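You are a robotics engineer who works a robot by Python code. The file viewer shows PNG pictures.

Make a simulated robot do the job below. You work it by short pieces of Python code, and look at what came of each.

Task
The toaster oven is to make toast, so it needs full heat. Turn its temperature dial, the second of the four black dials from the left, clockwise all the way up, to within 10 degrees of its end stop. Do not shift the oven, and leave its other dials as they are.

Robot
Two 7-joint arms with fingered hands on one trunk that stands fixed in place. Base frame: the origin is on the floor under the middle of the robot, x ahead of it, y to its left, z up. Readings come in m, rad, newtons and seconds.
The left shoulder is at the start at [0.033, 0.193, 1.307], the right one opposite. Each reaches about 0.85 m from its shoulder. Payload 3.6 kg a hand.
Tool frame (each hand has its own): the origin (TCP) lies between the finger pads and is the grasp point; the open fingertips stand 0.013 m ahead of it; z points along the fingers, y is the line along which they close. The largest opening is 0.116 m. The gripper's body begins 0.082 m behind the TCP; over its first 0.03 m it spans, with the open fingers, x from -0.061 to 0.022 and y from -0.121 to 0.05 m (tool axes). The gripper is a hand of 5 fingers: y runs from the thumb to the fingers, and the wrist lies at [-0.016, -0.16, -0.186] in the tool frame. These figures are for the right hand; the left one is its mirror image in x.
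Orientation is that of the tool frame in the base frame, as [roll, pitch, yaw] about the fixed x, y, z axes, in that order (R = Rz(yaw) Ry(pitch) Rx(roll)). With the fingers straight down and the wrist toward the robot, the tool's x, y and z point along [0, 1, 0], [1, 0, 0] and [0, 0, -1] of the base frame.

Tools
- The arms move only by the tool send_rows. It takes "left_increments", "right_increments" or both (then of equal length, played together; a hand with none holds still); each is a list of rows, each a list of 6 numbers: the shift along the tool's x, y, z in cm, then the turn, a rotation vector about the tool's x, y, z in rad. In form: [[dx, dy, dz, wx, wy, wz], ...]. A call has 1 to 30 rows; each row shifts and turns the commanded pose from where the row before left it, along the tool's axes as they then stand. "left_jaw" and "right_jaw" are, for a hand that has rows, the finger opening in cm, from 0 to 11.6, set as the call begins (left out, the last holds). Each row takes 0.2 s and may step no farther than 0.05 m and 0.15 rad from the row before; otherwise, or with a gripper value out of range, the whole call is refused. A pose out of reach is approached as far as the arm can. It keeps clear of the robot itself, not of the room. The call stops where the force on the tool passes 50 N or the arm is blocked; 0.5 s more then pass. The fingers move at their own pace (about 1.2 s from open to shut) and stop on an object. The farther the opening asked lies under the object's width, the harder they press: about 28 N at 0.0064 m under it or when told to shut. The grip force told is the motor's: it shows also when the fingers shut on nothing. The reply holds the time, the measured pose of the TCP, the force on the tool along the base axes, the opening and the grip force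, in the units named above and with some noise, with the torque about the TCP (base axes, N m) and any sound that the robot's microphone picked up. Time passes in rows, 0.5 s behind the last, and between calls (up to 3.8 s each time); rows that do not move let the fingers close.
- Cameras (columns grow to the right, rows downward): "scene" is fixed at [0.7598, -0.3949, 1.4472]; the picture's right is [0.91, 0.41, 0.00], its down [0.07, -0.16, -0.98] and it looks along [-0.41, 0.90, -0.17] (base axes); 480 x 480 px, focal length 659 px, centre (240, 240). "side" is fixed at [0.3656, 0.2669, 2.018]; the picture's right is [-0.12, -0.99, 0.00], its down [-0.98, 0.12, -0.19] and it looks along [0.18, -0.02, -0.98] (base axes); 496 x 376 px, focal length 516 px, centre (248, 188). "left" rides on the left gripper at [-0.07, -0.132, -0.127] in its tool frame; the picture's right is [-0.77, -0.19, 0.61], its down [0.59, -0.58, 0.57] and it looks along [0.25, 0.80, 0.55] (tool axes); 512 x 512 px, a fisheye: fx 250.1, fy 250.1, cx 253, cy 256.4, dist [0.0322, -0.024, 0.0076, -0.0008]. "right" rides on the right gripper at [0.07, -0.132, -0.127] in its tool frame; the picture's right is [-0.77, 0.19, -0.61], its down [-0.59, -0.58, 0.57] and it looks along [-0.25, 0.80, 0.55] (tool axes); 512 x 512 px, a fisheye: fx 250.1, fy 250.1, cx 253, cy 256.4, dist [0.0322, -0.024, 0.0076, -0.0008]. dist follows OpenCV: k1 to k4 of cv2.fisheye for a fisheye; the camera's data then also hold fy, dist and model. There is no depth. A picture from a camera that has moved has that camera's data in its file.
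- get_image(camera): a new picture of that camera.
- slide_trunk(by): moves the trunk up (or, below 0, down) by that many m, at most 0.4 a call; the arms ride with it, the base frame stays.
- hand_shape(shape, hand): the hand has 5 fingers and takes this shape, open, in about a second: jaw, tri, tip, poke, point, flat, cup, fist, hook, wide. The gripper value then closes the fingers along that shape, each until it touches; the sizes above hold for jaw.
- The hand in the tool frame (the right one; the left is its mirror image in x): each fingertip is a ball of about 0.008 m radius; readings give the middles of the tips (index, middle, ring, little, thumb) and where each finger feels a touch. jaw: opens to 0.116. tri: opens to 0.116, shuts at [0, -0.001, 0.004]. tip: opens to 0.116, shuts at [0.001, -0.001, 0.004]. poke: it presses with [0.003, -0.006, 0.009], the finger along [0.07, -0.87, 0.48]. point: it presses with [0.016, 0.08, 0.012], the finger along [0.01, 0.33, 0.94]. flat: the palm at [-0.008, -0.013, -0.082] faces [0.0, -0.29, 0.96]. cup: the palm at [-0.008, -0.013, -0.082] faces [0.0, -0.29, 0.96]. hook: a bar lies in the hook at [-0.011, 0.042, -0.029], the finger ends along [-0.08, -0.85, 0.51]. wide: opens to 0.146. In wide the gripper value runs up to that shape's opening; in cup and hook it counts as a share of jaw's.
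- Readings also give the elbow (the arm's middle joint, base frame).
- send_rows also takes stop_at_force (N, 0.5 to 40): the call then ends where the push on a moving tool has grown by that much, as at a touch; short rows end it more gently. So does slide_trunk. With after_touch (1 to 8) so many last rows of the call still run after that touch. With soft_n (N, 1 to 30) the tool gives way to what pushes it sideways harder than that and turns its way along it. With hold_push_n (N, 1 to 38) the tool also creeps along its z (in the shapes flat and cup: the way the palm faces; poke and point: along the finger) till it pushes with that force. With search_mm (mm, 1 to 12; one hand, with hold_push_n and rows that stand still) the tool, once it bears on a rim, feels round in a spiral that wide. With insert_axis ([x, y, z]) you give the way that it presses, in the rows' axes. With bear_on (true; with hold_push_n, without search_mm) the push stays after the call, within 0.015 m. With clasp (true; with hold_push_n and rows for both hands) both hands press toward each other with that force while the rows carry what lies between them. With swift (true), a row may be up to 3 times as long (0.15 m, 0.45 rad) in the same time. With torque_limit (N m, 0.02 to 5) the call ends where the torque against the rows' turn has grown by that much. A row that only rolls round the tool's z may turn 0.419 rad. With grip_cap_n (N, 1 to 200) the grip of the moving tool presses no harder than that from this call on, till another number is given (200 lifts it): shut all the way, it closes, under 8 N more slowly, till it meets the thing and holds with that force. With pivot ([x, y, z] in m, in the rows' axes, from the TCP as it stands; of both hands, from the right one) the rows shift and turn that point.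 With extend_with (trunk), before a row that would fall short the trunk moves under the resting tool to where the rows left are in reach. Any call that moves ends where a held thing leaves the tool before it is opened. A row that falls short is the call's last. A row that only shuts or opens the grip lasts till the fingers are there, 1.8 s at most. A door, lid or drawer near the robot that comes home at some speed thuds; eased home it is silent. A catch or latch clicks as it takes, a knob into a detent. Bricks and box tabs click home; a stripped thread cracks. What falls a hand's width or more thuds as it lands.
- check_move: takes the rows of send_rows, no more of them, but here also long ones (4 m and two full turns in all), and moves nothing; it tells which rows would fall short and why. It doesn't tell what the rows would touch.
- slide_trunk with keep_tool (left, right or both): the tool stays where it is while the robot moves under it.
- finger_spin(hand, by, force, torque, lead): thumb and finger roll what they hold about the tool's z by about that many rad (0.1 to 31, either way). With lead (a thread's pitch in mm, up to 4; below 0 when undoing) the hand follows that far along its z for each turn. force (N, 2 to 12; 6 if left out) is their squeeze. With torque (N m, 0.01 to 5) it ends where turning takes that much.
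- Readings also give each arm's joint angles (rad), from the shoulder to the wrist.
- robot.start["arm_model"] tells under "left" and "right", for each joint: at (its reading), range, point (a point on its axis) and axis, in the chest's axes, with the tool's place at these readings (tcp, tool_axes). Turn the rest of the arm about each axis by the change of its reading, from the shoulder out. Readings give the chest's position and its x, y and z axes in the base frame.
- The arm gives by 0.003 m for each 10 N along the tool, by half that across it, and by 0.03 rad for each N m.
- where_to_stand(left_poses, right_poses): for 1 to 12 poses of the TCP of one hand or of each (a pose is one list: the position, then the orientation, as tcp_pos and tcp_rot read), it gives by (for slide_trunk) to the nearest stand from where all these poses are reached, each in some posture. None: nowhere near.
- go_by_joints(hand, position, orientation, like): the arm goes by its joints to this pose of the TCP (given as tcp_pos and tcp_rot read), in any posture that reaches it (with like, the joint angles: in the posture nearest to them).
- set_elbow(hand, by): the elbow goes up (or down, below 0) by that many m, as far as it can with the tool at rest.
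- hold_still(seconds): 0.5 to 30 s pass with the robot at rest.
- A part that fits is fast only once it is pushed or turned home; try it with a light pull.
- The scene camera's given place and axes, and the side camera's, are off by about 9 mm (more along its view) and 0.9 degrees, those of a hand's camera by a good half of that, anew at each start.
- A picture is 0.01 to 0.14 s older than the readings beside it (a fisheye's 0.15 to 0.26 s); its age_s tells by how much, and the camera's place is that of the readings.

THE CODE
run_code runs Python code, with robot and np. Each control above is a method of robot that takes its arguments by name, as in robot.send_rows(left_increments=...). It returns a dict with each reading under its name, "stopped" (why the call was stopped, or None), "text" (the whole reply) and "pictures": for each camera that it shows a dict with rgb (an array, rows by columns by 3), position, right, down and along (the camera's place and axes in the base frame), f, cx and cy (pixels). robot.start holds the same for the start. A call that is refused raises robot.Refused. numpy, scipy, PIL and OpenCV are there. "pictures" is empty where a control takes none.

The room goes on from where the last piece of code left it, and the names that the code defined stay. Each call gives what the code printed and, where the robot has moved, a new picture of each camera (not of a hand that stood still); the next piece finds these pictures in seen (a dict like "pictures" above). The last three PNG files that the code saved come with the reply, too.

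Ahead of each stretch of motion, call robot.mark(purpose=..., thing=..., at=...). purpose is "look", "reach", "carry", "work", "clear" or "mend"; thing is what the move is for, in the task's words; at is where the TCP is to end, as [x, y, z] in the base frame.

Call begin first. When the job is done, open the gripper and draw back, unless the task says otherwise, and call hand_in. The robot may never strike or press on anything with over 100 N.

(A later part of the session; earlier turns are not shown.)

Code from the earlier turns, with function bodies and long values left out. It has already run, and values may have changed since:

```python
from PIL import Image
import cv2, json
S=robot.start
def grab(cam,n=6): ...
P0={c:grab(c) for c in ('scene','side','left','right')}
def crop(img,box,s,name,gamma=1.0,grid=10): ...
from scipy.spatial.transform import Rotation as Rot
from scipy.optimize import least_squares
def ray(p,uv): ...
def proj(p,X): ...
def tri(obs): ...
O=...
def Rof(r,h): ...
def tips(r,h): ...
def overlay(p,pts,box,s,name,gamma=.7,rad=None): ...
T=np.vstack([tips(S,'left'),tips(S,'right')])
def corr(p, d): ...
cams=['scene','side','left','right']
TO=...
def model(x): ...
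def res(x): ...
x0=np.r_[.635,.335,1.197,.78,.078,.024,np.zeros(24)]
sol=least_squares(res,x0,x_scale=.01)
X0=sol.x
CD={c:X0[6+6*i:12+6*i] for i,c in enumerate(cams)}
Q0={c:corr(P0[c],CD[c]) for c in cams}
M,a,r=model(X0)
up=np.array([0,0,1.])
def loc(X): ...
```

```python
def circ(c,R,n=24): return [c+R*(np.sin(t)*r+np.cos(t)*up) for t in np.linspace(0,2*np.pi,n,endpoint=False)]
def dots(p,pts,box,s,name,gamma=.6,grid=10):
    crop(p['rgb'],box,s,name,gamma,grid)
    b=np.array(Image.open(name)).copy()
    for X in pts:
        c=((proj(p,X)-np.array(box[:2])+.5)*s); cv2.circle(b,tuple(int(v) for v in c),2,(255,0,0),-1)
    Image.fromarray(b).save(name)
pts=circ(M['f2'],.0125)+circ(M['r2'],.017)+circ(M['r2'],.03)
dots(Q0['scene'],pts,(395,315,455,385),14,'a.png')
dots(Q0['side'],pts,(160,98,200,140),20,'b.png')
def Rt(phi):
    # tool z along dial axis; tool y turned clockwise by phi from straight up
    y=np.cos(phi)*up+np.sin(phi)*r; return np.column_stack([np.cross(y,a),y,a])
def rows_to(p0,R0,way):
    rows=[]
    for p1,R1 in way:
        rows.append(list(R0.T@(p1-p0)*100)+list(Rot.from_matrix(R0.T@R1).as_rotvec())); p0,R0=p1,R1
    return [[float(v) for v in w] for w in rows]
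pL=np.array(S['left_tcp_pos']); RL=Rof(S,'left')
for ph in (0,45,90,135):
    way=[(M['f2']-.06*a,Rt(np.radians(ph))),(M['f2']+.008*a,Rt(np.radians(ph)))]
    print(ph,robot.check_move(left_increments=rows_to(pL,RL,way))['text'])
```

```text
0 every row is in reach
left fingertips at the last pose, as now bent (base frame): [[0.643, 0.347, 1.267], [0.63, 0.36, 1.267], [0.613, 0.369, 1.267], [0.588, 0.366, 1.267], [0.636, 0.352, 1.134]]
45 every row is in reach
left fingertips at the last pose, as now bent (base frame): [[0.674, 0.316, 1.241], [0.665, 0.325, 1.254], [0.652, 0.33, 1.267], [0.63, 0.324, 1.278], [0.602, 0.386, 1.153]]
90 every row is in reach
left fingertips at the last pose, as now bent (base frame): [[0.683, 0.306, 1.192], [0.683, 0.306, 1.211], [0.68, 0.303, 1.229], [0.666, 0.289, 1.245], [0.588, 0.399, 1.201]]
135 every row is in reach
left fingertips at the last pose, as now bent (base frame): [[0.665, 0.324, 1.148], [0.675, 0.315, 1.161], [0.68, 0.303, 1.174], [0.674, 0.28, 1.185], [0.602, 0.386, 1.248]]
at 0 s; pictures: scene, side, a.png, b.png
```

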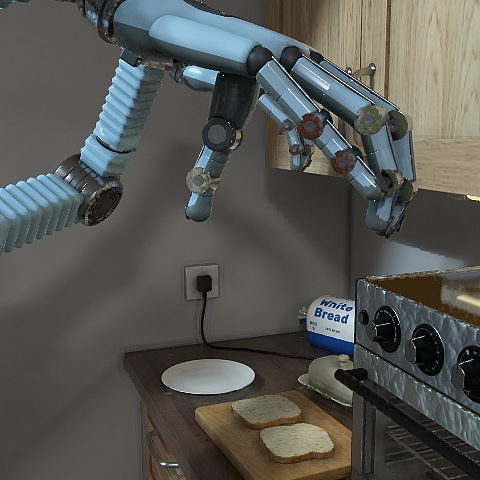

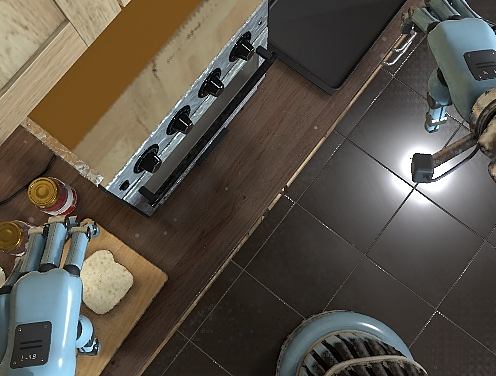

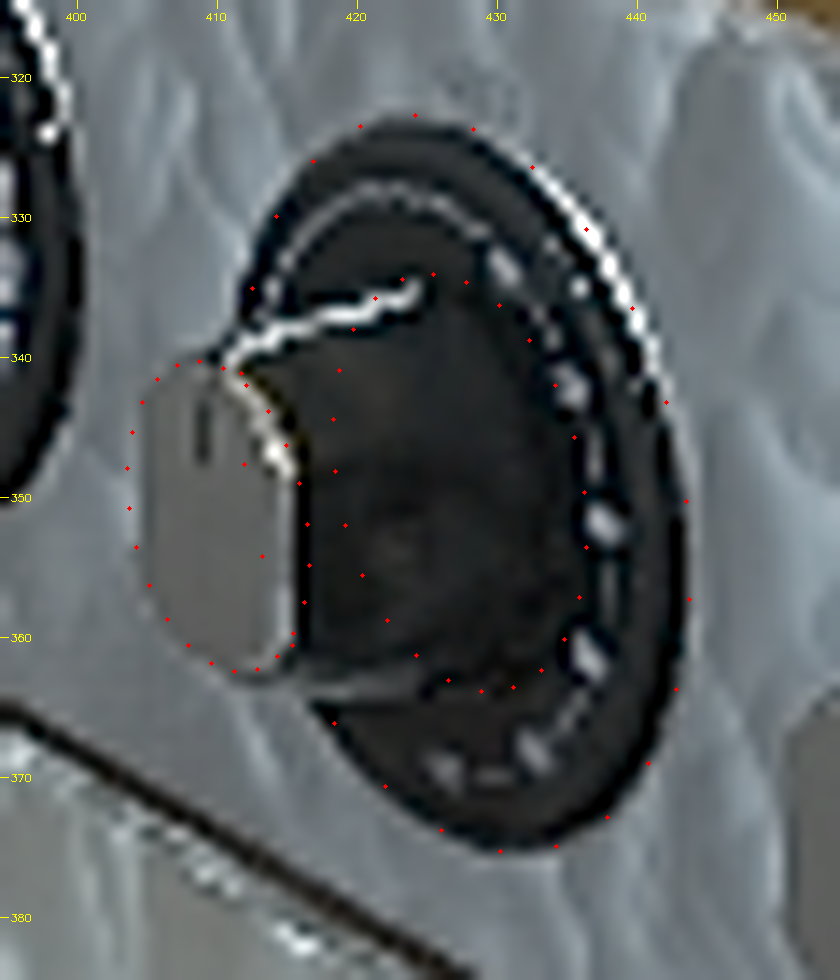

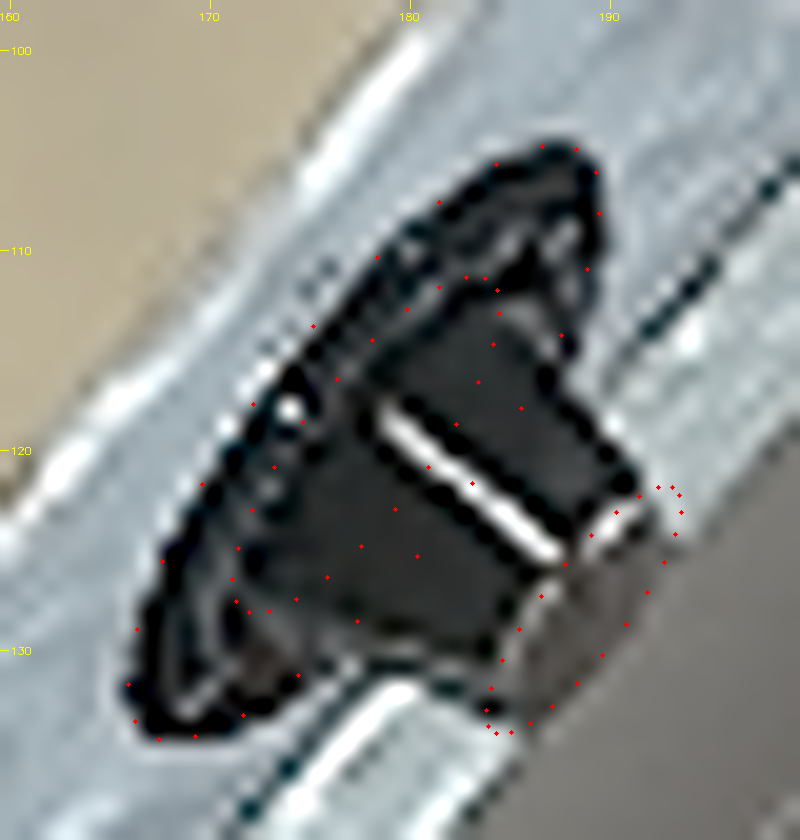

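```python
def path(p0,R0,p1,R1,n,bulge=np.zeros(3)):
    w=Rot.from_matrix(R0.T@R1).as_rotvec(); way=[]
    v=np.minimum(1,np.minimum(np.arange(n)+.7,n-np.arange(n)-.3)/3.); s=np.cumsum(v)/v.sum()
    for t in s: way.append((p0+(p1-p0)*t+bulge*np.sin(np.pi*t),R0@Rot.from_rotvec(w*t).as_matrix()))
    return way
F=M['f2'].copy(); RG=Rt(np.radians(90))
pre=F-.045*a
rows=rows_to(pL,RL,path(pL,RL,pre,RG,17,-.035*a))
print(np.abs(np.array(rows)[:,:3]).max(),np.linalg.norm(np.array(rows)[:,3:],axis=1).max())
ck=robot.check_move(left_increments=rows)['text']; print(ck)
if ck.startswith('every row'):
    robot.mark(purpose='reach',thing='temperature dial',at=[float(v) for v in pre])
    R1=robot.hand_shape(shape='tip',hand='left'); print(R1['text'])
    p,Rm=np.array(R1['left_tcp_pos']),Rof(R1,'left')
    R2=robot.send_rows(left_increments=rows,left_jaw=4.8); print(R2['text'])
    print(loc(np.array(R2['left_tcp_pos'])),Rot.from_matrix(RG.T@Rof(R2,'left')).as_rotvec())
```

```text
1.7437187409077393 0.1191405326329652
every row is in reach
left fingertips at the last pose, as now bent (base frame): [[0.646, 0.269, 1.192], [0.646, 0.269, 1.211], [0.643, 0.265, 1.229], [0.628, 0.251, 1.245], [0.551, 0.362, 1.201]]
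time: 0.9
left_tcp_pos: [0.3828, 0.4609, 1.407]
left_tcp_rot: [-3.141, -0.001, 1.571]
left_ft_force: [-0.2, -0.7, 0.7]
left_wrist_torque: [0.01, 0.0, -0.01]
left_width: 0.1068
left_grip_force: 0.0
left_shape: tip
left_fingertips: [[0.0006, 0.0664, 0.0031], [0.0093, -0.0186, -0.0385], [0.0267, -0.0246, -0.0478], [0.0379, -0.0276, -0.0515], [-0.0003, -0.067, 0.0046]]
left_joint angles: [0.185, 1.639, 0.834, 1.674, 1.599, -1.714, 0.19]
left_elbow: [0.0629, 0.5037, 1.3522]
right_tcp_pos: [0.5967, 0.0249, 1.3989]
right_tcp_rot: [-3.141, 0.0, 1.573]
right_ft_force: [0.2, -0.7, -1.1]
right_wrist_torque: [0.01, -0.04, -0.01]
right_width: 0.116
right_grip_force: 0.1
right_shape: jaw
right_fingertips: [[0.0089, 0.0666, 0.0051], [-0.0101, 0.0657, 0.0051], [-0.0277, 0.0664, -0.0002], [-0.0442, 0.0652, -0.0201], [-0.0008, -0.067, 0.0045]]
right_joint angles: [2.0, 0.691, -1.154, 1.365, -1.909, 1.545, -2.049]
right_elbow: [0.3212, -0.2347, 1.4802]
trunk travel left (down, up): [-0.5, 0.262]
chest position: [0.0086, -0.0002, 1.3072]
chest axes: [[0.9995, -0.0001, -0.0303], [0.0001, 1.0, -0.0004], [0.0303, 0.0004, 0.9995]]
time: 5.0
left_tcp_pos: [0.595, 0.312, 1.1981]
left_tcp_rot: [2.205, -1.57, 1.726]
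left_ft_force: [0.5, 0.3, 0.5]
left_wrist_torque: [-0.01, 0.0, 0.02]
left_width: 0.0498
left_grip_force: 0.0
left_shape: tip
left_fingertips: [[0.0, 0.0313, 0.0048], [0.0088, -0.0197, -0.0412], [0.0246, -0.0261, -0.0508], [0.0366, -0.0293, -0.0591], [-0.0009, -0.0329, 0.0047]]
left_joint angles: [0.34, 1.199, -0.422, 2.131, -0.246, -0.731, -0.136]
left_elbow: [0.1215, 0.4735, 1.2004]
right_tcp_pos: [0.5979, 0.0251, 1.4005]
right_tcp_rot: [-3.141, 0.0, 1.573]
right_ft_force: [0.2, -0.1, -0.6]
right_wrist_torque: [-0.02, -0.03, 0.0]
right_width: 0.116
right_grip_force: 0.1
right_shape: jaw
right_fingertips: [[0.0089, 0.0666, 0.0051], [-0.0101, 0.0657, 0.0051], [-0.0277, 0.0664, -0.0002], [-0.0442, 0.0652, -0.0201], [-0.0008, -0.067, 0.0045]]
right_joint angles: [2.0, 0.691, -1.154, 1.361, -1.908, 1.543, -2.053]
right_elbow: [0.3212, -0.2347, 1.4802]
left joints allow a turn about the tool's z of: [3.316, -0.524]
trunk travel left (down, up): [-0.5, 0.262]
chest position: [0.0086, -0.0005, 1.3072]
chest axes: [[0.9995, 0.0, -0.0303], [0.0, 1.0, -0.0002], [0.0303, 0.0002, 0.9995]]
[-0.0001 -0.0025 -0.0459] [ 0.0008 -0.0005 -0.0006]
at 5 s; pictures: scene, left, side
```

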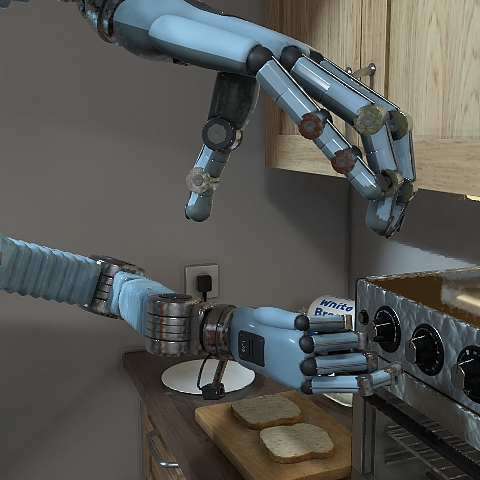

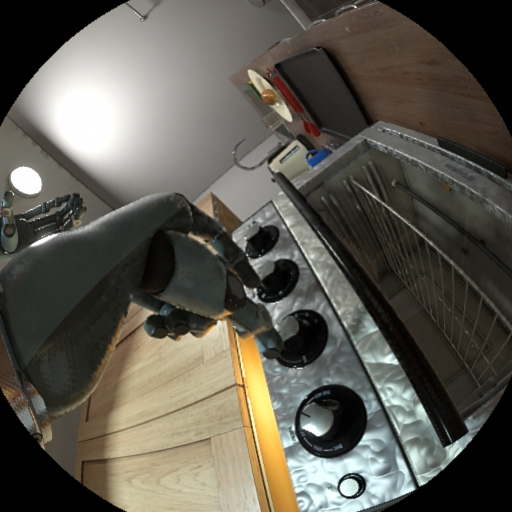

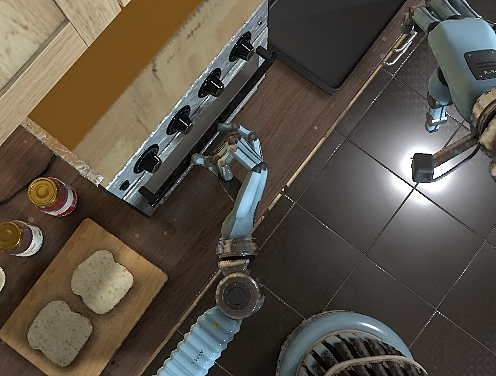

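```python
P1={c:grab(c) for c in ('scene','side','left')}
Q1={c:corr(P1[c],CD[c]) for c in P1}
T1=tips(R2,'left')
def sph(p,X,R=.008):
    d=X-p['position']; d/=np.linalg.norm(d); u=np.cross(d,[.1,.2,1]); u/=np.linalg.norm(u); v=np.cross(d,u)
    return [X+R*(np.cos(t)*u+np.sin(t)*v) for t in np.linspace(0,2*np.pi,16,endpoint=False)]
kp=sum([circ(M['f%d'%i],.0125,16)+circ(M['r%d'%i],.03) for i in (1,2,3,4)],[])
for c,box,s,n in (('scene',(350,300,480,410),8,'a.png'),('side',(150,90,260,180),9,'b.png'),('left',(225,210,385,470),4,'c.png')):
    dots(Q1[c],kp+sph(Q1[c],T1[0])+sph(Q1[c],T1[4]),box,s,n)
```

```text
at 5 s; pictures: a.png, b.png, c.png
```

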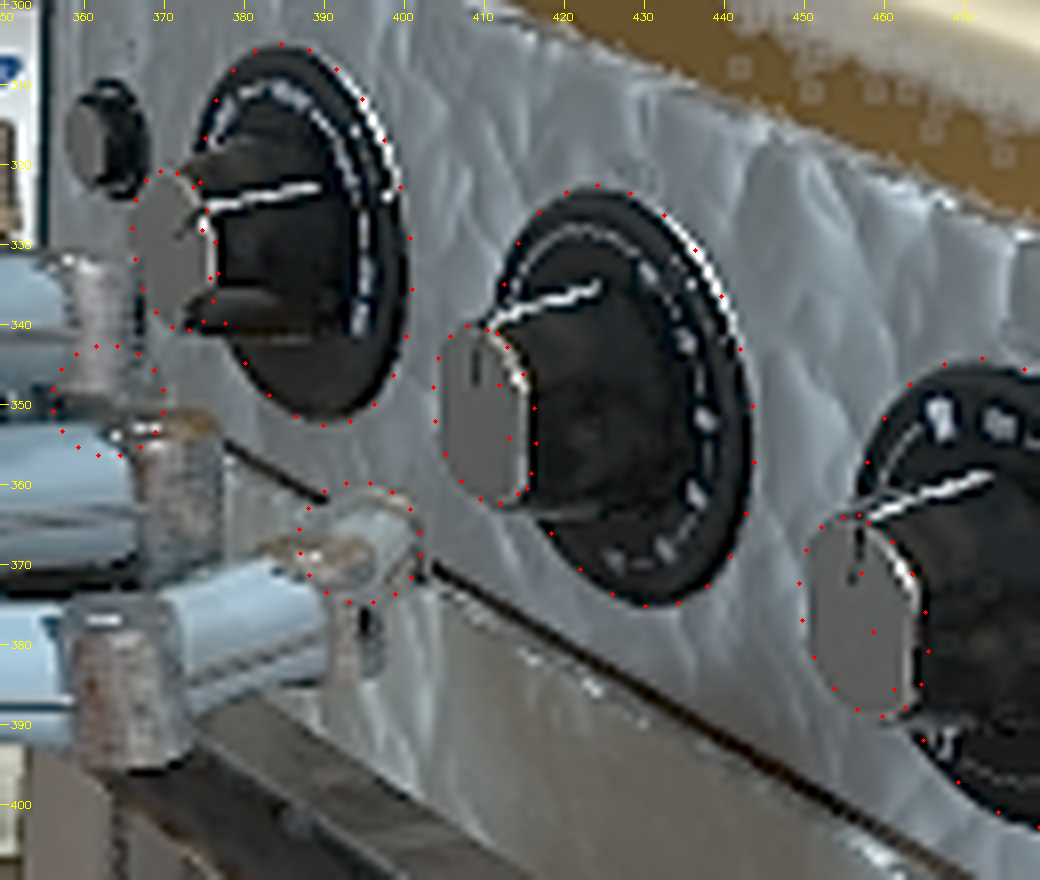

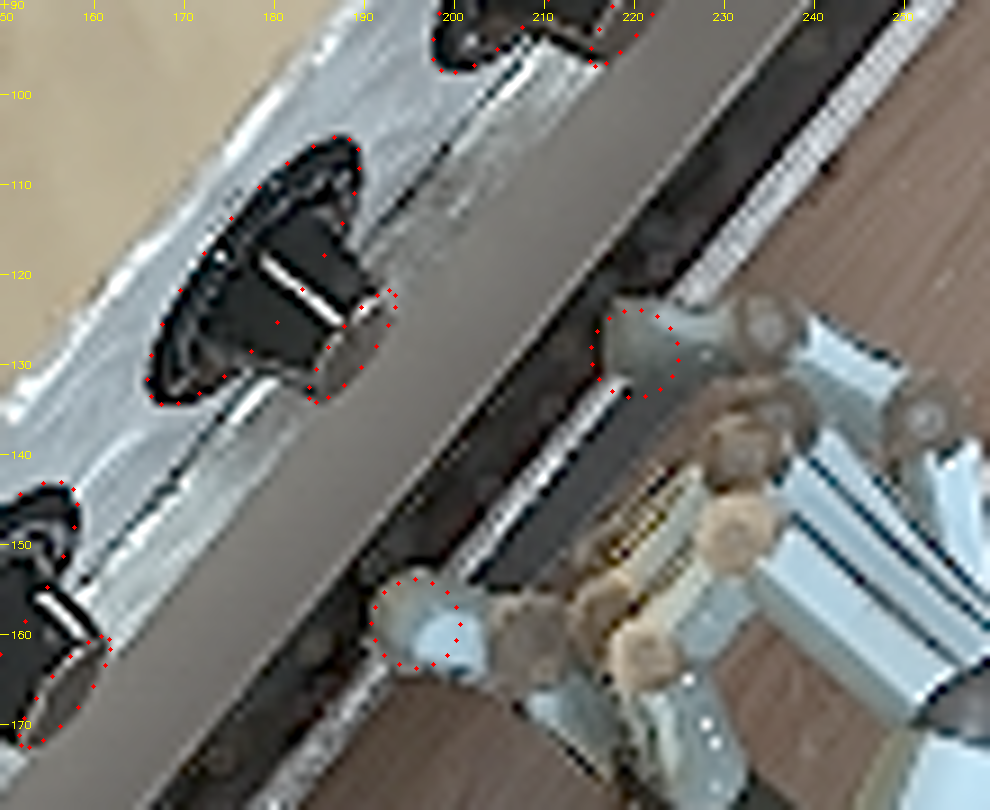

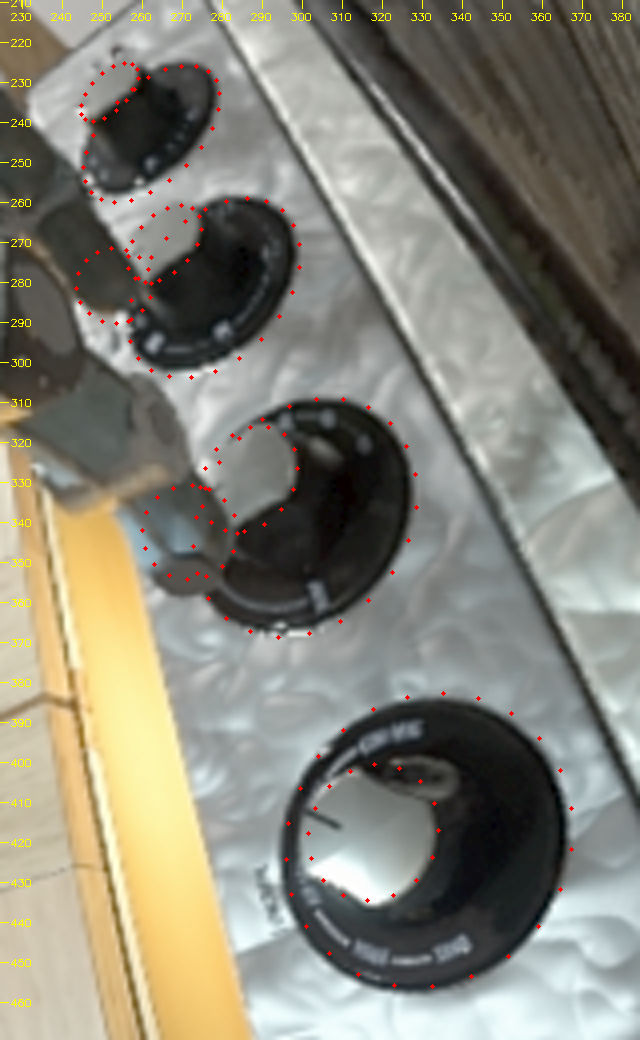

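```python
p=np.array(R2['left_tcp_pos']); Rm=Rof(R2,'left')
G=F+.005*a+.0003*up
d=G-p
way=[(p+d*t+(d-a*(d@a))*(min(1,2*t)-t),RG) for t in (.15,.38,.62,.85,1.)]
rows=rows_to(p,RG,way)
robot.mark(purpose='reach',thing='temperature dial',at=[float(v) for v in G])
R3=robot.send_rows(left_increments=rows,left_jaw=4.0,stop_at_force=6)
def brief(R):
    print('\n'.join(l for l in R['text'].split('\n') if not l.startswith(('right_','chest','trunk'))))
    print('local',loc(np.array(R['left_tcp_pos'])),Rot.from_matrix(RG.T@Rof(R,'left')).as_rotvec())
brief(R3)
P2={c:grab(c,4) for c in ('scene','side','left')}
for c,box,s,n in (('scene',(370,300,480,410),8,'a.png'),('side',(150,90,240,170),10,'b.png'),('left',(215,240,335,370),7,'c.png')):
    crop(P2[c]['rgb'],box,s,n,.6)
```

```text
time: 8.1
left_tcp_pos: [0.6306, 0.3479, 1.205]
left_tcp_rot: [2.824, -1.568, 1.108]
left_ft_force: [0.4, 0.8, -0.4]
left_wrist_torque: [-0.01, -0.03, 0.06]
left_width: 0.0411
left_grip_force: 0.1
left_shape: tip
left_fingertips: [[-0.0003, 0.0265, 0.0051], [0.0097, -0.0198, -0.0412], [0.0246, -0.0261, -0.0508], [0.0366, -0.0293, -0.0591], [-0.0011, -0.0281, 0.0048]]
left_joint angles: [0.398, 1.215, -0.421, 1.957, -0.202, -0.579, -0.127]
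left_elbow: [0.1381, 0.4714, 1.2159]
left joints allow a turn about the tool's z of: [3.665, -1.222]
local [-0.0002  0.0044  0.0047] [ 0.0018 -0.0027 -0.0009]
at 8 s; pictures: scene, left, side, a.png, b.png, c.png
```

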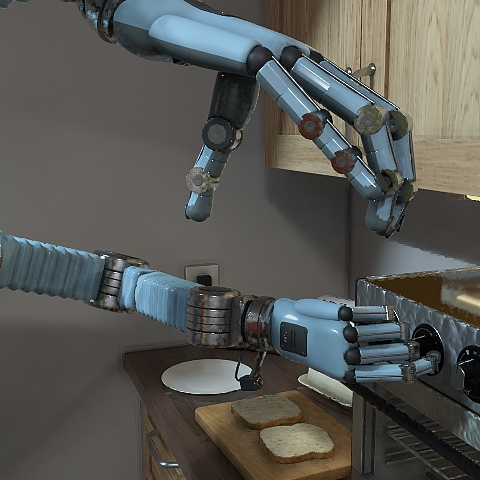

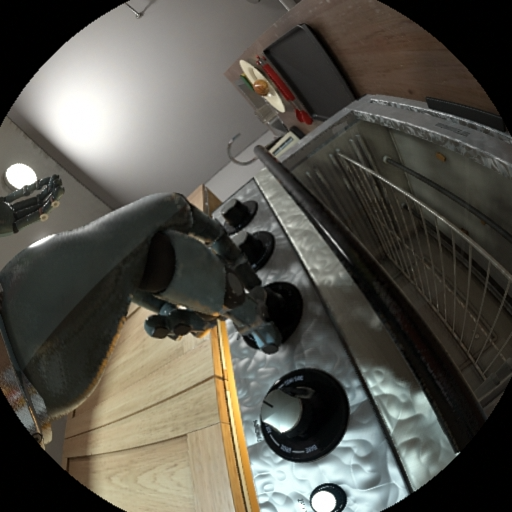

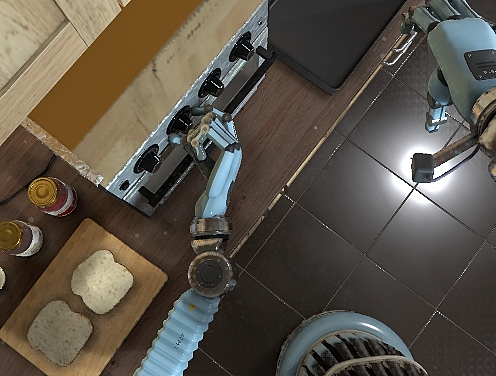

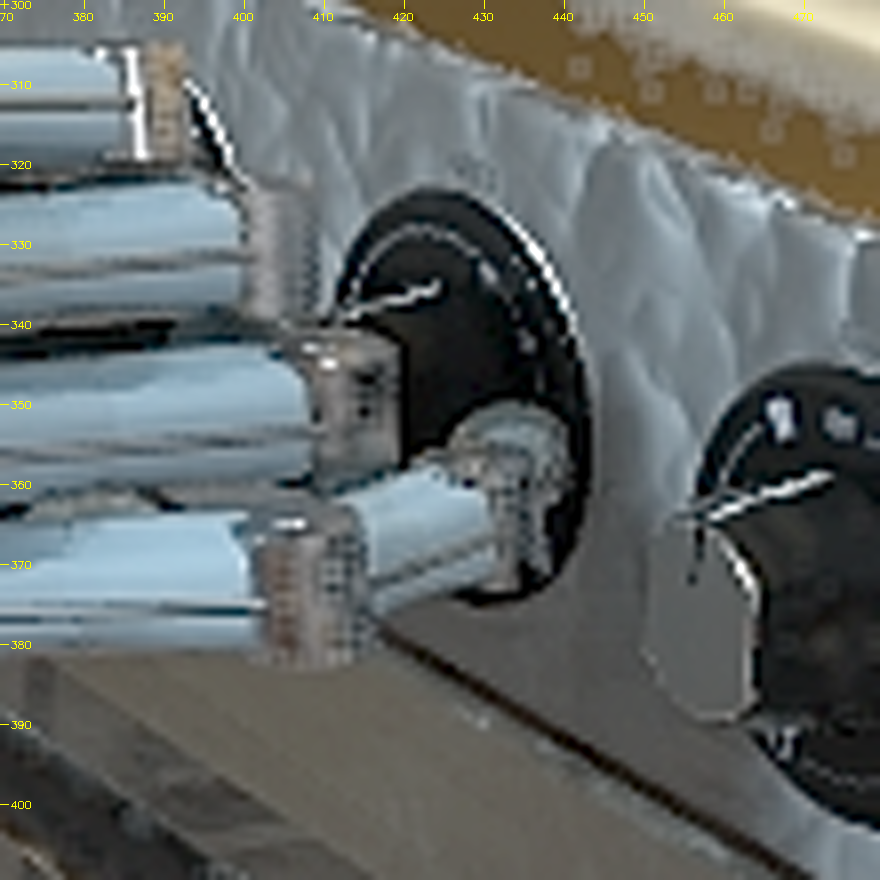

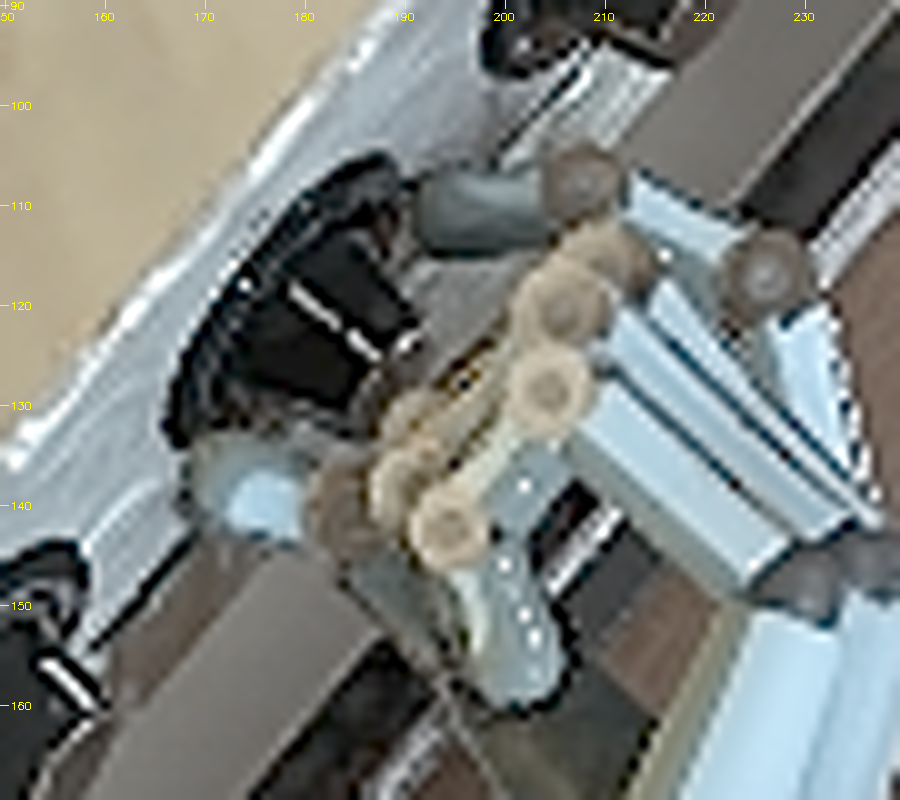

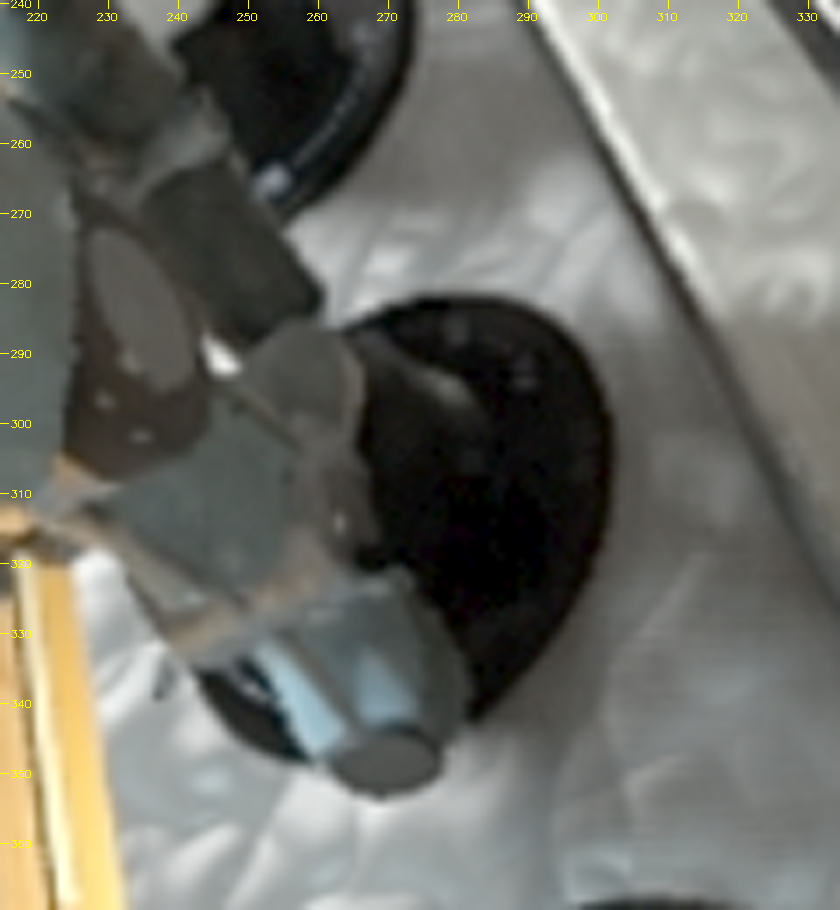

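```python
g=robot.get_image(camera='left'); print(g['text'])
def tcp_from_cam(p):
    off=np.array(S['pictures']['left']['position'])-pL
    return p['position']-RG@(RL.T@off)
print(loc(tcp_from_cam(P1['left'])),loc(tcp_from_cam(P2['left'])))
Q2={c:corr(P2[c],CD[c]) for c in P2}; T2=tips(R3,'left')
for c,box,s,n in (('scene',(390,310,460,390),12,'a.png'),('side',(155,95,215,155),15,'b.png'),('left',(225,260,315,360),9,'c.png')):
    dots(Q2[c],kp+sph(Q2[c],T2[0])+sph(Q2[c],T2[4]),box,s,n)
```

```text
taken
[-0.0001 -0.0013 -0.048 ] [0.0002 0.0049 0.0039]
at 8 s; pictures: a.png, b.png, c.png
```

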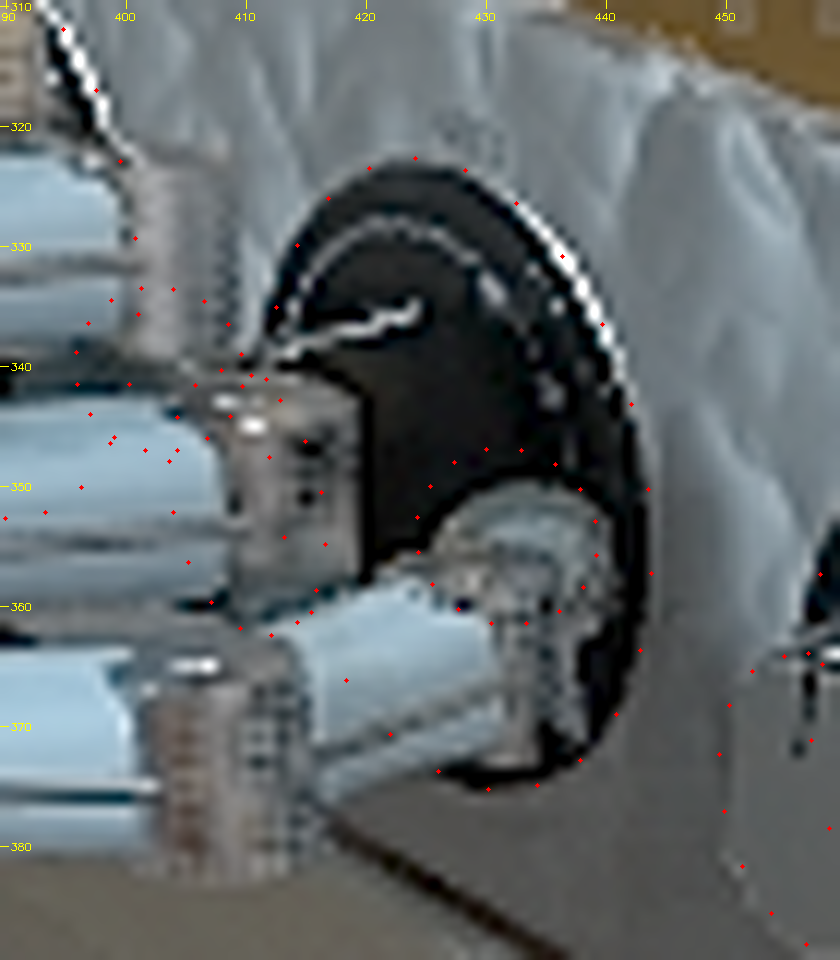

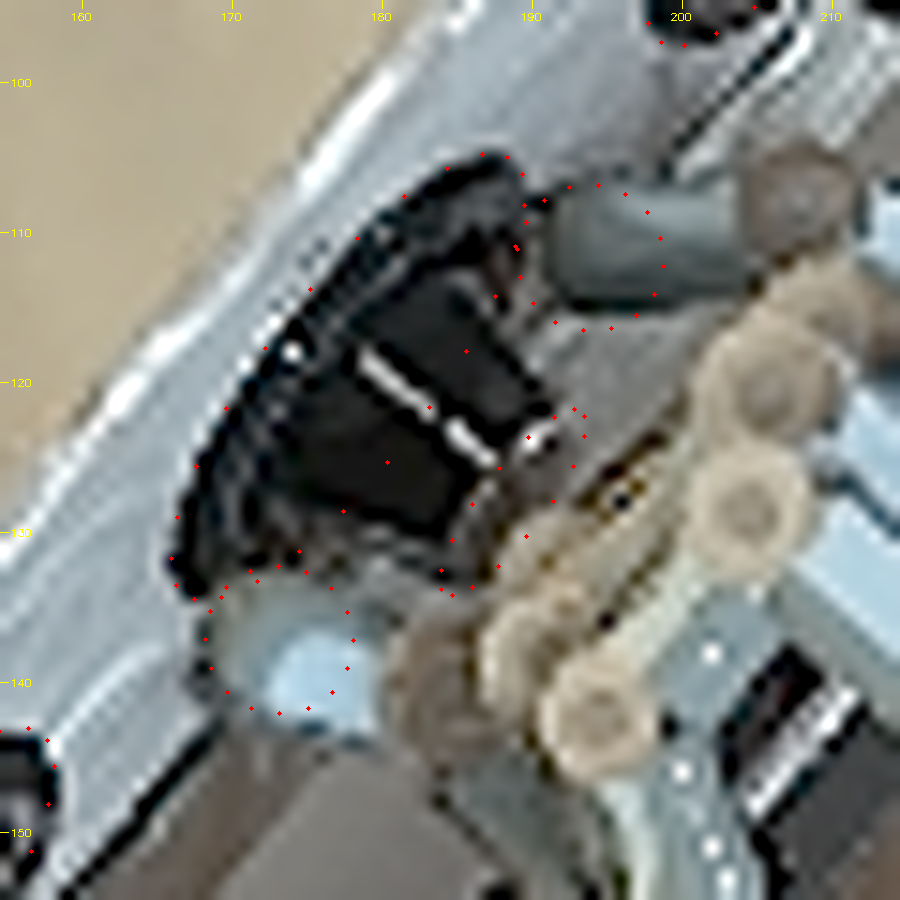

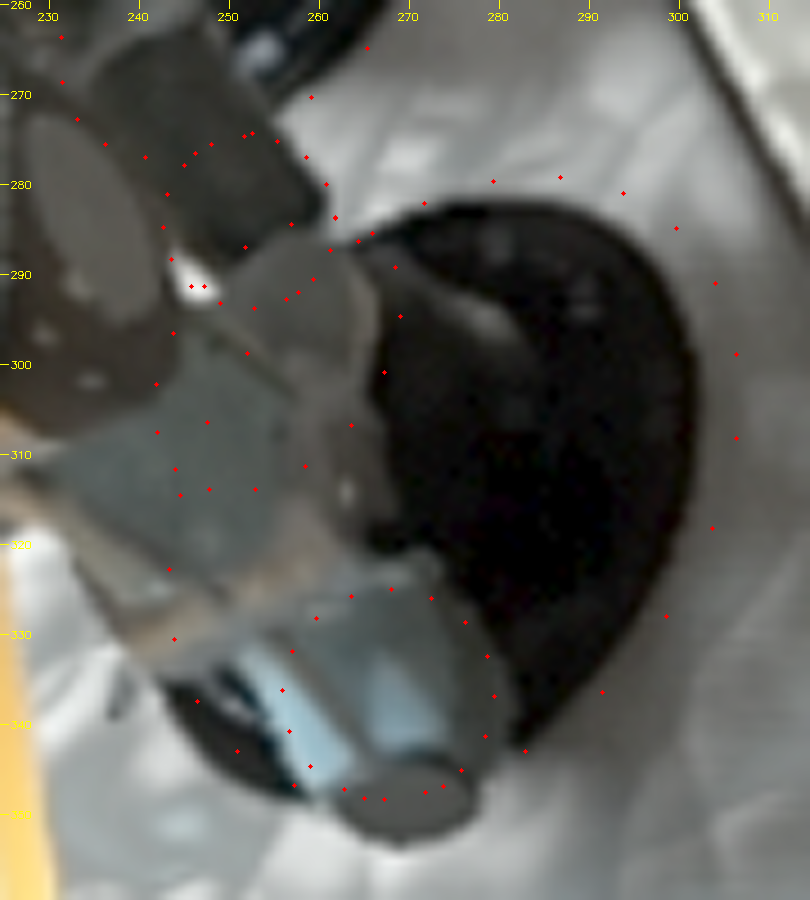

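```python
P3={c:grab(c,6) for c in ('scene','side','left')}
print(loc(tcp_from_cam(P3['left'])))
from scipy.ndimage import map_coordinates,gaussian_filter
def ring_edges(q,c,R=.03,angs=np.arange(0,360,6),w=7):
    g=gaussian_filter(q['rgb'].astype(float).mean(2),.6); out=[]
    for t in np.radians(angs):
        e=np.sin(t)*r+np.cos(t)*up; u=proj(q,c+R*e)
        tn=proj(q,c+R*(np.sin(t+.01)*r+np.cos(t+.01)*up))-u; n=np.array([tn[1],-tn[0]]); n/=np.linalg.norm(n)
        if n@(proj(q,c+1.1*R*e)-u)<0: n=-n
        s=np.arange(-w,w+.01,.25); v=map_coordinates(g,[u[1]+s*n[1],u[0]+s*n[0]],order=1); dv=np.gradient(v)
        i=np.argmax(dv)
        if dv[i]>2.5 and 3<i<len(s)-4 and v[max(0,i-8)]<40: out.append(u+s[i]*n)
    return out
def ring_res(q,c,E,R):
    o=[]
    for u in E:
        d=ray(q,u); t=((c-q['position'])@a)/(d@a); X=q['position']+t*d; o.append((np.linalg.norm(X-c)-R)*1000)
    return o
for nm,PP in (('P1',P1),('P2',P2),('P3',P3)):
    q=corr(PP['left'],CD['left'])
    Es={i:ring_edges(q,M['r%d'%i]) for i in (1,2,3)}
    f=lambda x: np.array(sum([ring_res(q,M['r%d'%i]+x[0]*r+x[1]*up+x[2]*a,Es[i],x[3]) for i in Es],[]))
    so=least_squares(f,[0,0,0,.03],loss='soft_l1',f_scale=.4,x_scale=.001)
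    print(nm,{i:len(Es[i]) for i in Es},so.x*1000,np.median(np.abs(so.fun)),'knob rel TCP',(so.x[:3]-loc(tcp_from_cam(PP['left'])))*1000)
Q3={c:corr(P3[c],CD[c]) for c in P3}
for c,box,s,n in (('scene',(390,310,460,390),12,'a.png'),('left',(215,200,375,470),4,'c.png')):
    dots(Q3[c],kp+sph(Q3[c],T2[0])+sph(Q3[c],T2[4]),box,s,n)
```

```text
[0.0002 0.0049 0.0039]
P1 {1: 59, 2: 44, 3: 57} [-1.1066 -0.2492 -2.993  29.6491] 0.3248261013279602 knob rel TCP [-1.0228  1.0372 45.0429]
P2 {1: 51, 2: 40, 3: 35} [-1.1684  2.6016 -1.4022 29.8718] 0.25691215916931986 knob rel TCP [-1.3222 -2.312  -5.3382]
P3 {1: 52, 2: 40, 3: 35} [-1.1319  2.6367 -1.3882 29.8822] 0.2551267748472641 knob rel TCP [-1.2857 -2.277  -5.3242]
at 8 s; pictures: a.png, c.png
```

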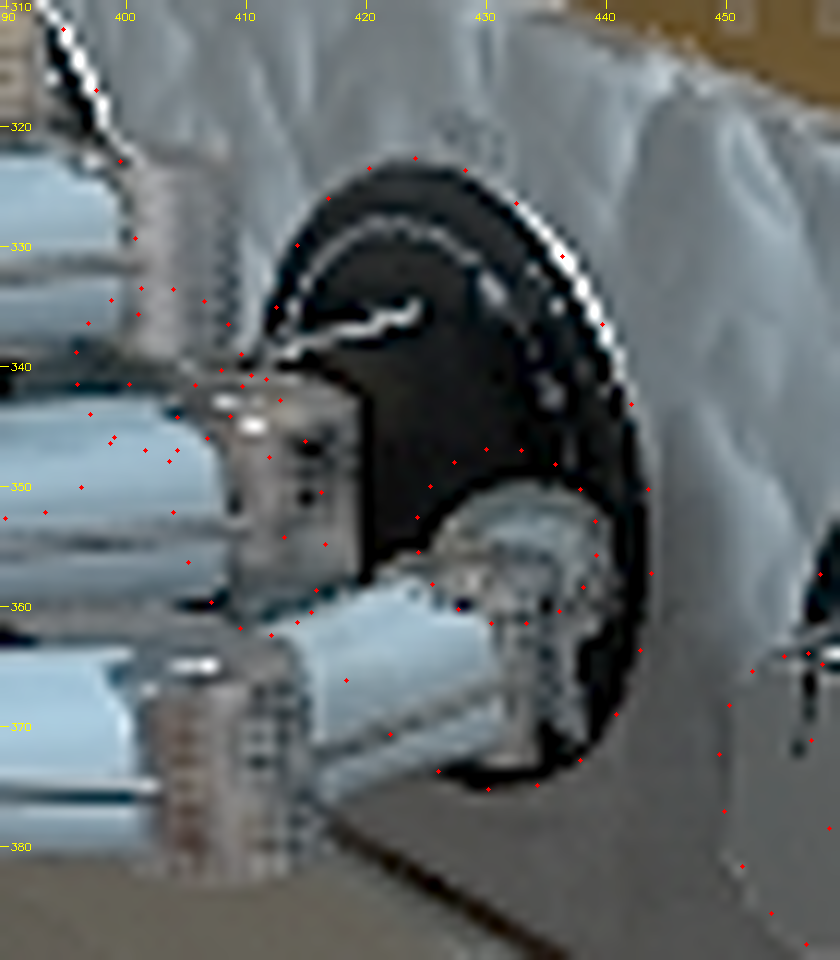

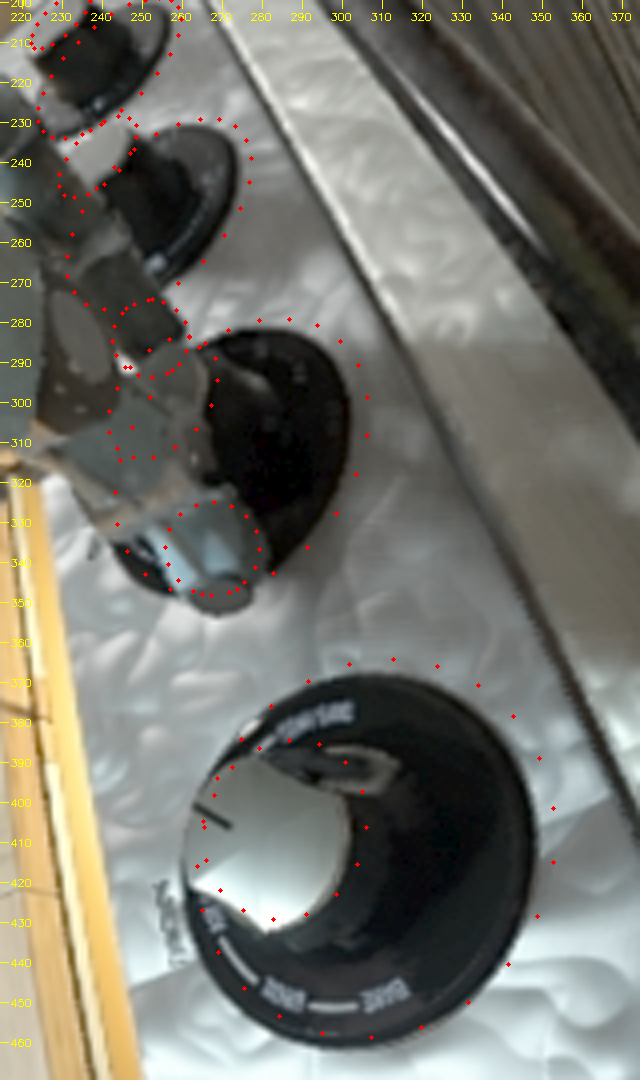

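```python
print(R3['chest position'],R3['right_tcp_pos'])
R4=robot.hold_still(seconds=.5); brief(R4); print(R4['chest position'],R4['right_tcp_pos'])
def fitknob(pl):
    q=corr(pl,CD['left'])
    Es={i:ring_edges(q,M['r%d'%i]) for i in (1,2,3)}
    f=lambda x: np.array(sum([ring_res(q,M['r%d'%i]+x[0]*r+x[1]*up+x[2]*a,Es[i],x[3]) for i in Es],[]))
    so=least_squares(f,[0,0,0,.03],loss='soft_l1',f_scale=.4,x_scale=.001)
    print({i:len(Es[i]) for i in Es},so.x*1000,np.median(np.abs(so.fun)),'knob rel TCP',(so.x[:3]-loc(tcp_from_cam(pl)))*1000)
P4={c:grab(c,4) for c in ('scene','side','left')}; fitknob(P4['left'])
Q4={c:corr(P4[c],CD[c]) for c in P4}; T4=tips(R4,'left')
for c,box,s,n in (('scene',(390,310,460,390),12,'a.png'),('side',(155,95,215,155),15,'b.png')):
    dots(Q4[c],kp+sph(Q4[c],T4[0])+sph(Q4[c],T4[4]),box,s,n)
```

```text
[0.0087, -0.0003, 1.3072] [0.598, 0.0253, 1.4004]
time: 8.6
left_tcp_pos: [0.6306, 0.3478, 1.2051]
left_tcp_rot: [2.315, -1.567, 1.618]
left_ft_force: [0.9, 0.0, 0.3]
left_mean force: [0.02, -0.07, 0.23]
left_wrist_torque: [0.04, 0.01, 0.03]
left_width: 0.0411
left_grip_force: 0.2
left_shape: tip
left_fingertips: [[-0.0003, 0.0265, 0.0051], [0.0097, -0.0198, -0.0412], [0.0246, -0.0261, -0.0508], [0.0366, -0.0293, -0.0591], [-0.0011, -0.0281, 0.0048]]
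left_joint angles: [0.398, 1.215, -0.421, 1.957, -0.202, -0.579, -0.127]
left_elbow: [0.1381, 0.4714, 1.2159]
local [-0.0001  0.0045  0.0046] [ 0.0028 -0.0026 -0.0028]
[0.0087, -0.0003, 1.3072] [0.598, 0.0253, 1.4004]
{1: 54, 2: 41, 3: 34} [-1.6991  2.1055 -0.6906 29.8773] 0.29134033508778145 knob rel TCP [-1.9234 -2.8082 -4.5557]
at 9 s; pictures: scene, side, a.png, b.png
```

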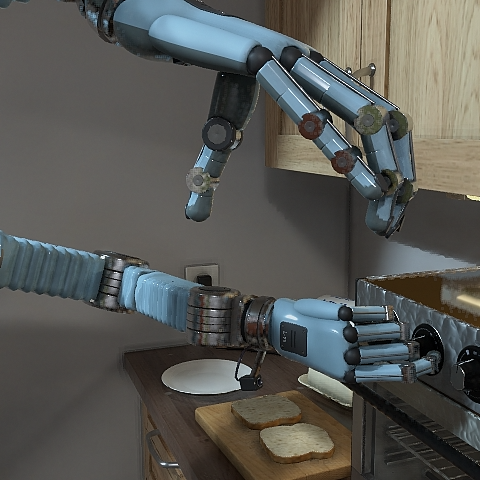

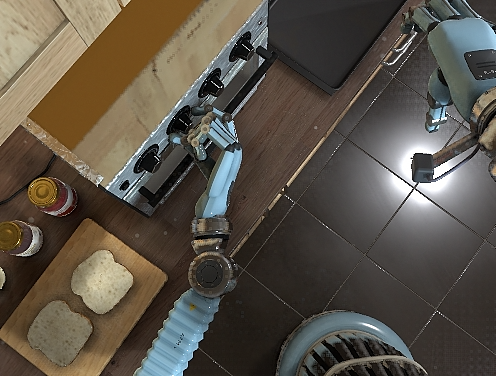

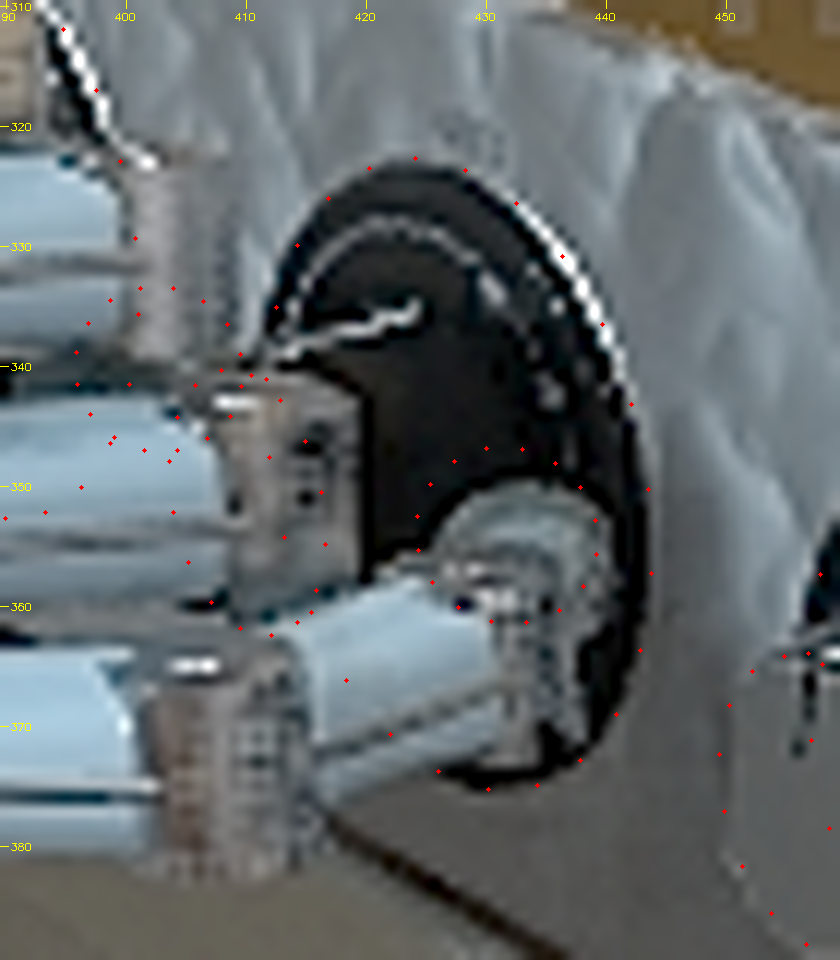

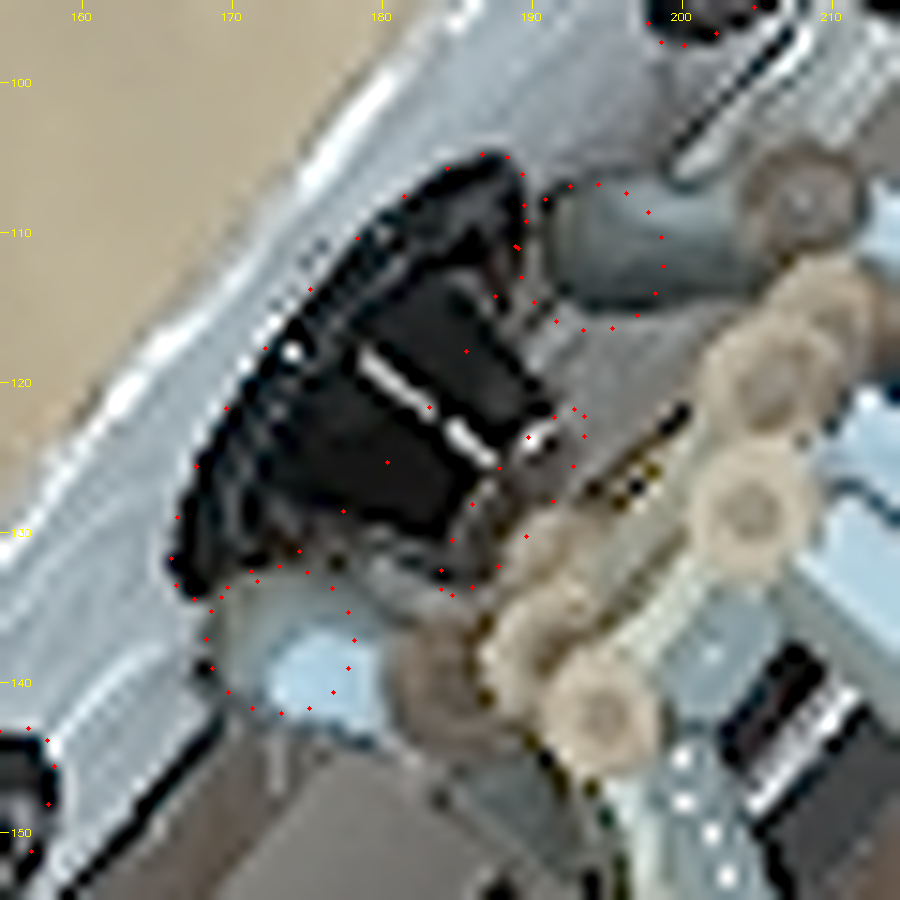

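```python
G2=np.array(R4['left_tcp_pos'])-.0025*up-.0005*r
robot.mark(purpose='work',thing='temperature dial',at=[float(v) for v in G2])
R5=robot.send_rows(left_increments=[[-.125,-.025,0,0,0,0]]*2,left_jaw=3.2); brief(R5)
fitknob(grab('left',3))
R6=robot.finger_spin(hand='left',by=3.4,force=6); brief(R6)
P5={c:grab(c,4) for c in ('scene','side','left')}
for c,box,s,n in (('scene',(370,300,480,410),8,'a.png'),('side',(150,90,240,170),10,'b.png'),('left',(215,240,335,370),7,'c.png')):
    crop(P5[c]['rgb'],box,s,n,.6)
```

```text
time: 9.5
left_tcp_pos: [0.6302, 0.3484, 1.2024]
left_tcp_rot: [2.315, -1.567, 1.618]
left_ft_force: [-0.2, -0.9, 0.0]
left_wrist_torque: [0.02, 0.03, 0.02]
left_width: 0.0296
left_grip_force: 0.2
left_shape: tip
left_fingertips: [[0.0007, 0.0198, 0.0039], [0.01, -0.0204, -0.0431], [0.0249, -0.0269, -0.0525], [0.0375, -0.0295, -0.0613], [-0.0009, -0.0248, 0.005]]
left_joint angles: [0.391, 1.208, -0.417, 1.951, -0.213, -0.574, -0.126]
left_elbow: [0.1312, 0.4714, 1.2051]
left joints allow a turn about the tool's z of: [3.665, -1.222]
local [-0.0008  0.0018  0.0047] [ 0.0028 -0.0026 -0.0028]
{1: 51, 2: 45, 3: 35} [-1.9326  1.9651 -2.459  29.8502] 0.2701536752191258 knob rel TCP [-1.945   0.3515 -6.3954]
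time: 28.0
left_tcp_pos: [0.6304, 0.348, 1.2022]
left_tcp_rot: [2.315, -1.567, 1.616]
left_ft_force: [-0.8, 0.4, 0.0]
left_mean force: [-0.79, 0.42, 0.44]
left_wrist_torque: [0.0, -0.02, 0.0]
left_width: 0.0302
left_grip_force: 0.1
left_shape: tip
left_fingertips: [[-0.0043, 0.0236, 0.0059], [0.0092, -0.0173, -0.032], [0.0249, -0.0263, -0.0548], [0.0368, -0.0285, -0.0641], [0.0002, -0.0242, 0.0043]]
left_joint angles: [0.391, 1.206, -0.417, 1.95, -0.213, -0.572, -0.127]
left_elbow: [0.1312, 0.4714, 1.2051]
fingers rolled: 3.054
strokes: 8
stopped: it turns too hard, or the strokes slip, at about 0.25 N m
local [-0.0004  0.0016  0.0046] [ 0.0008 -0.0026 -0.0028]
at 28 s; pictures: scene, left, side, a.png, b.png, c.png
```

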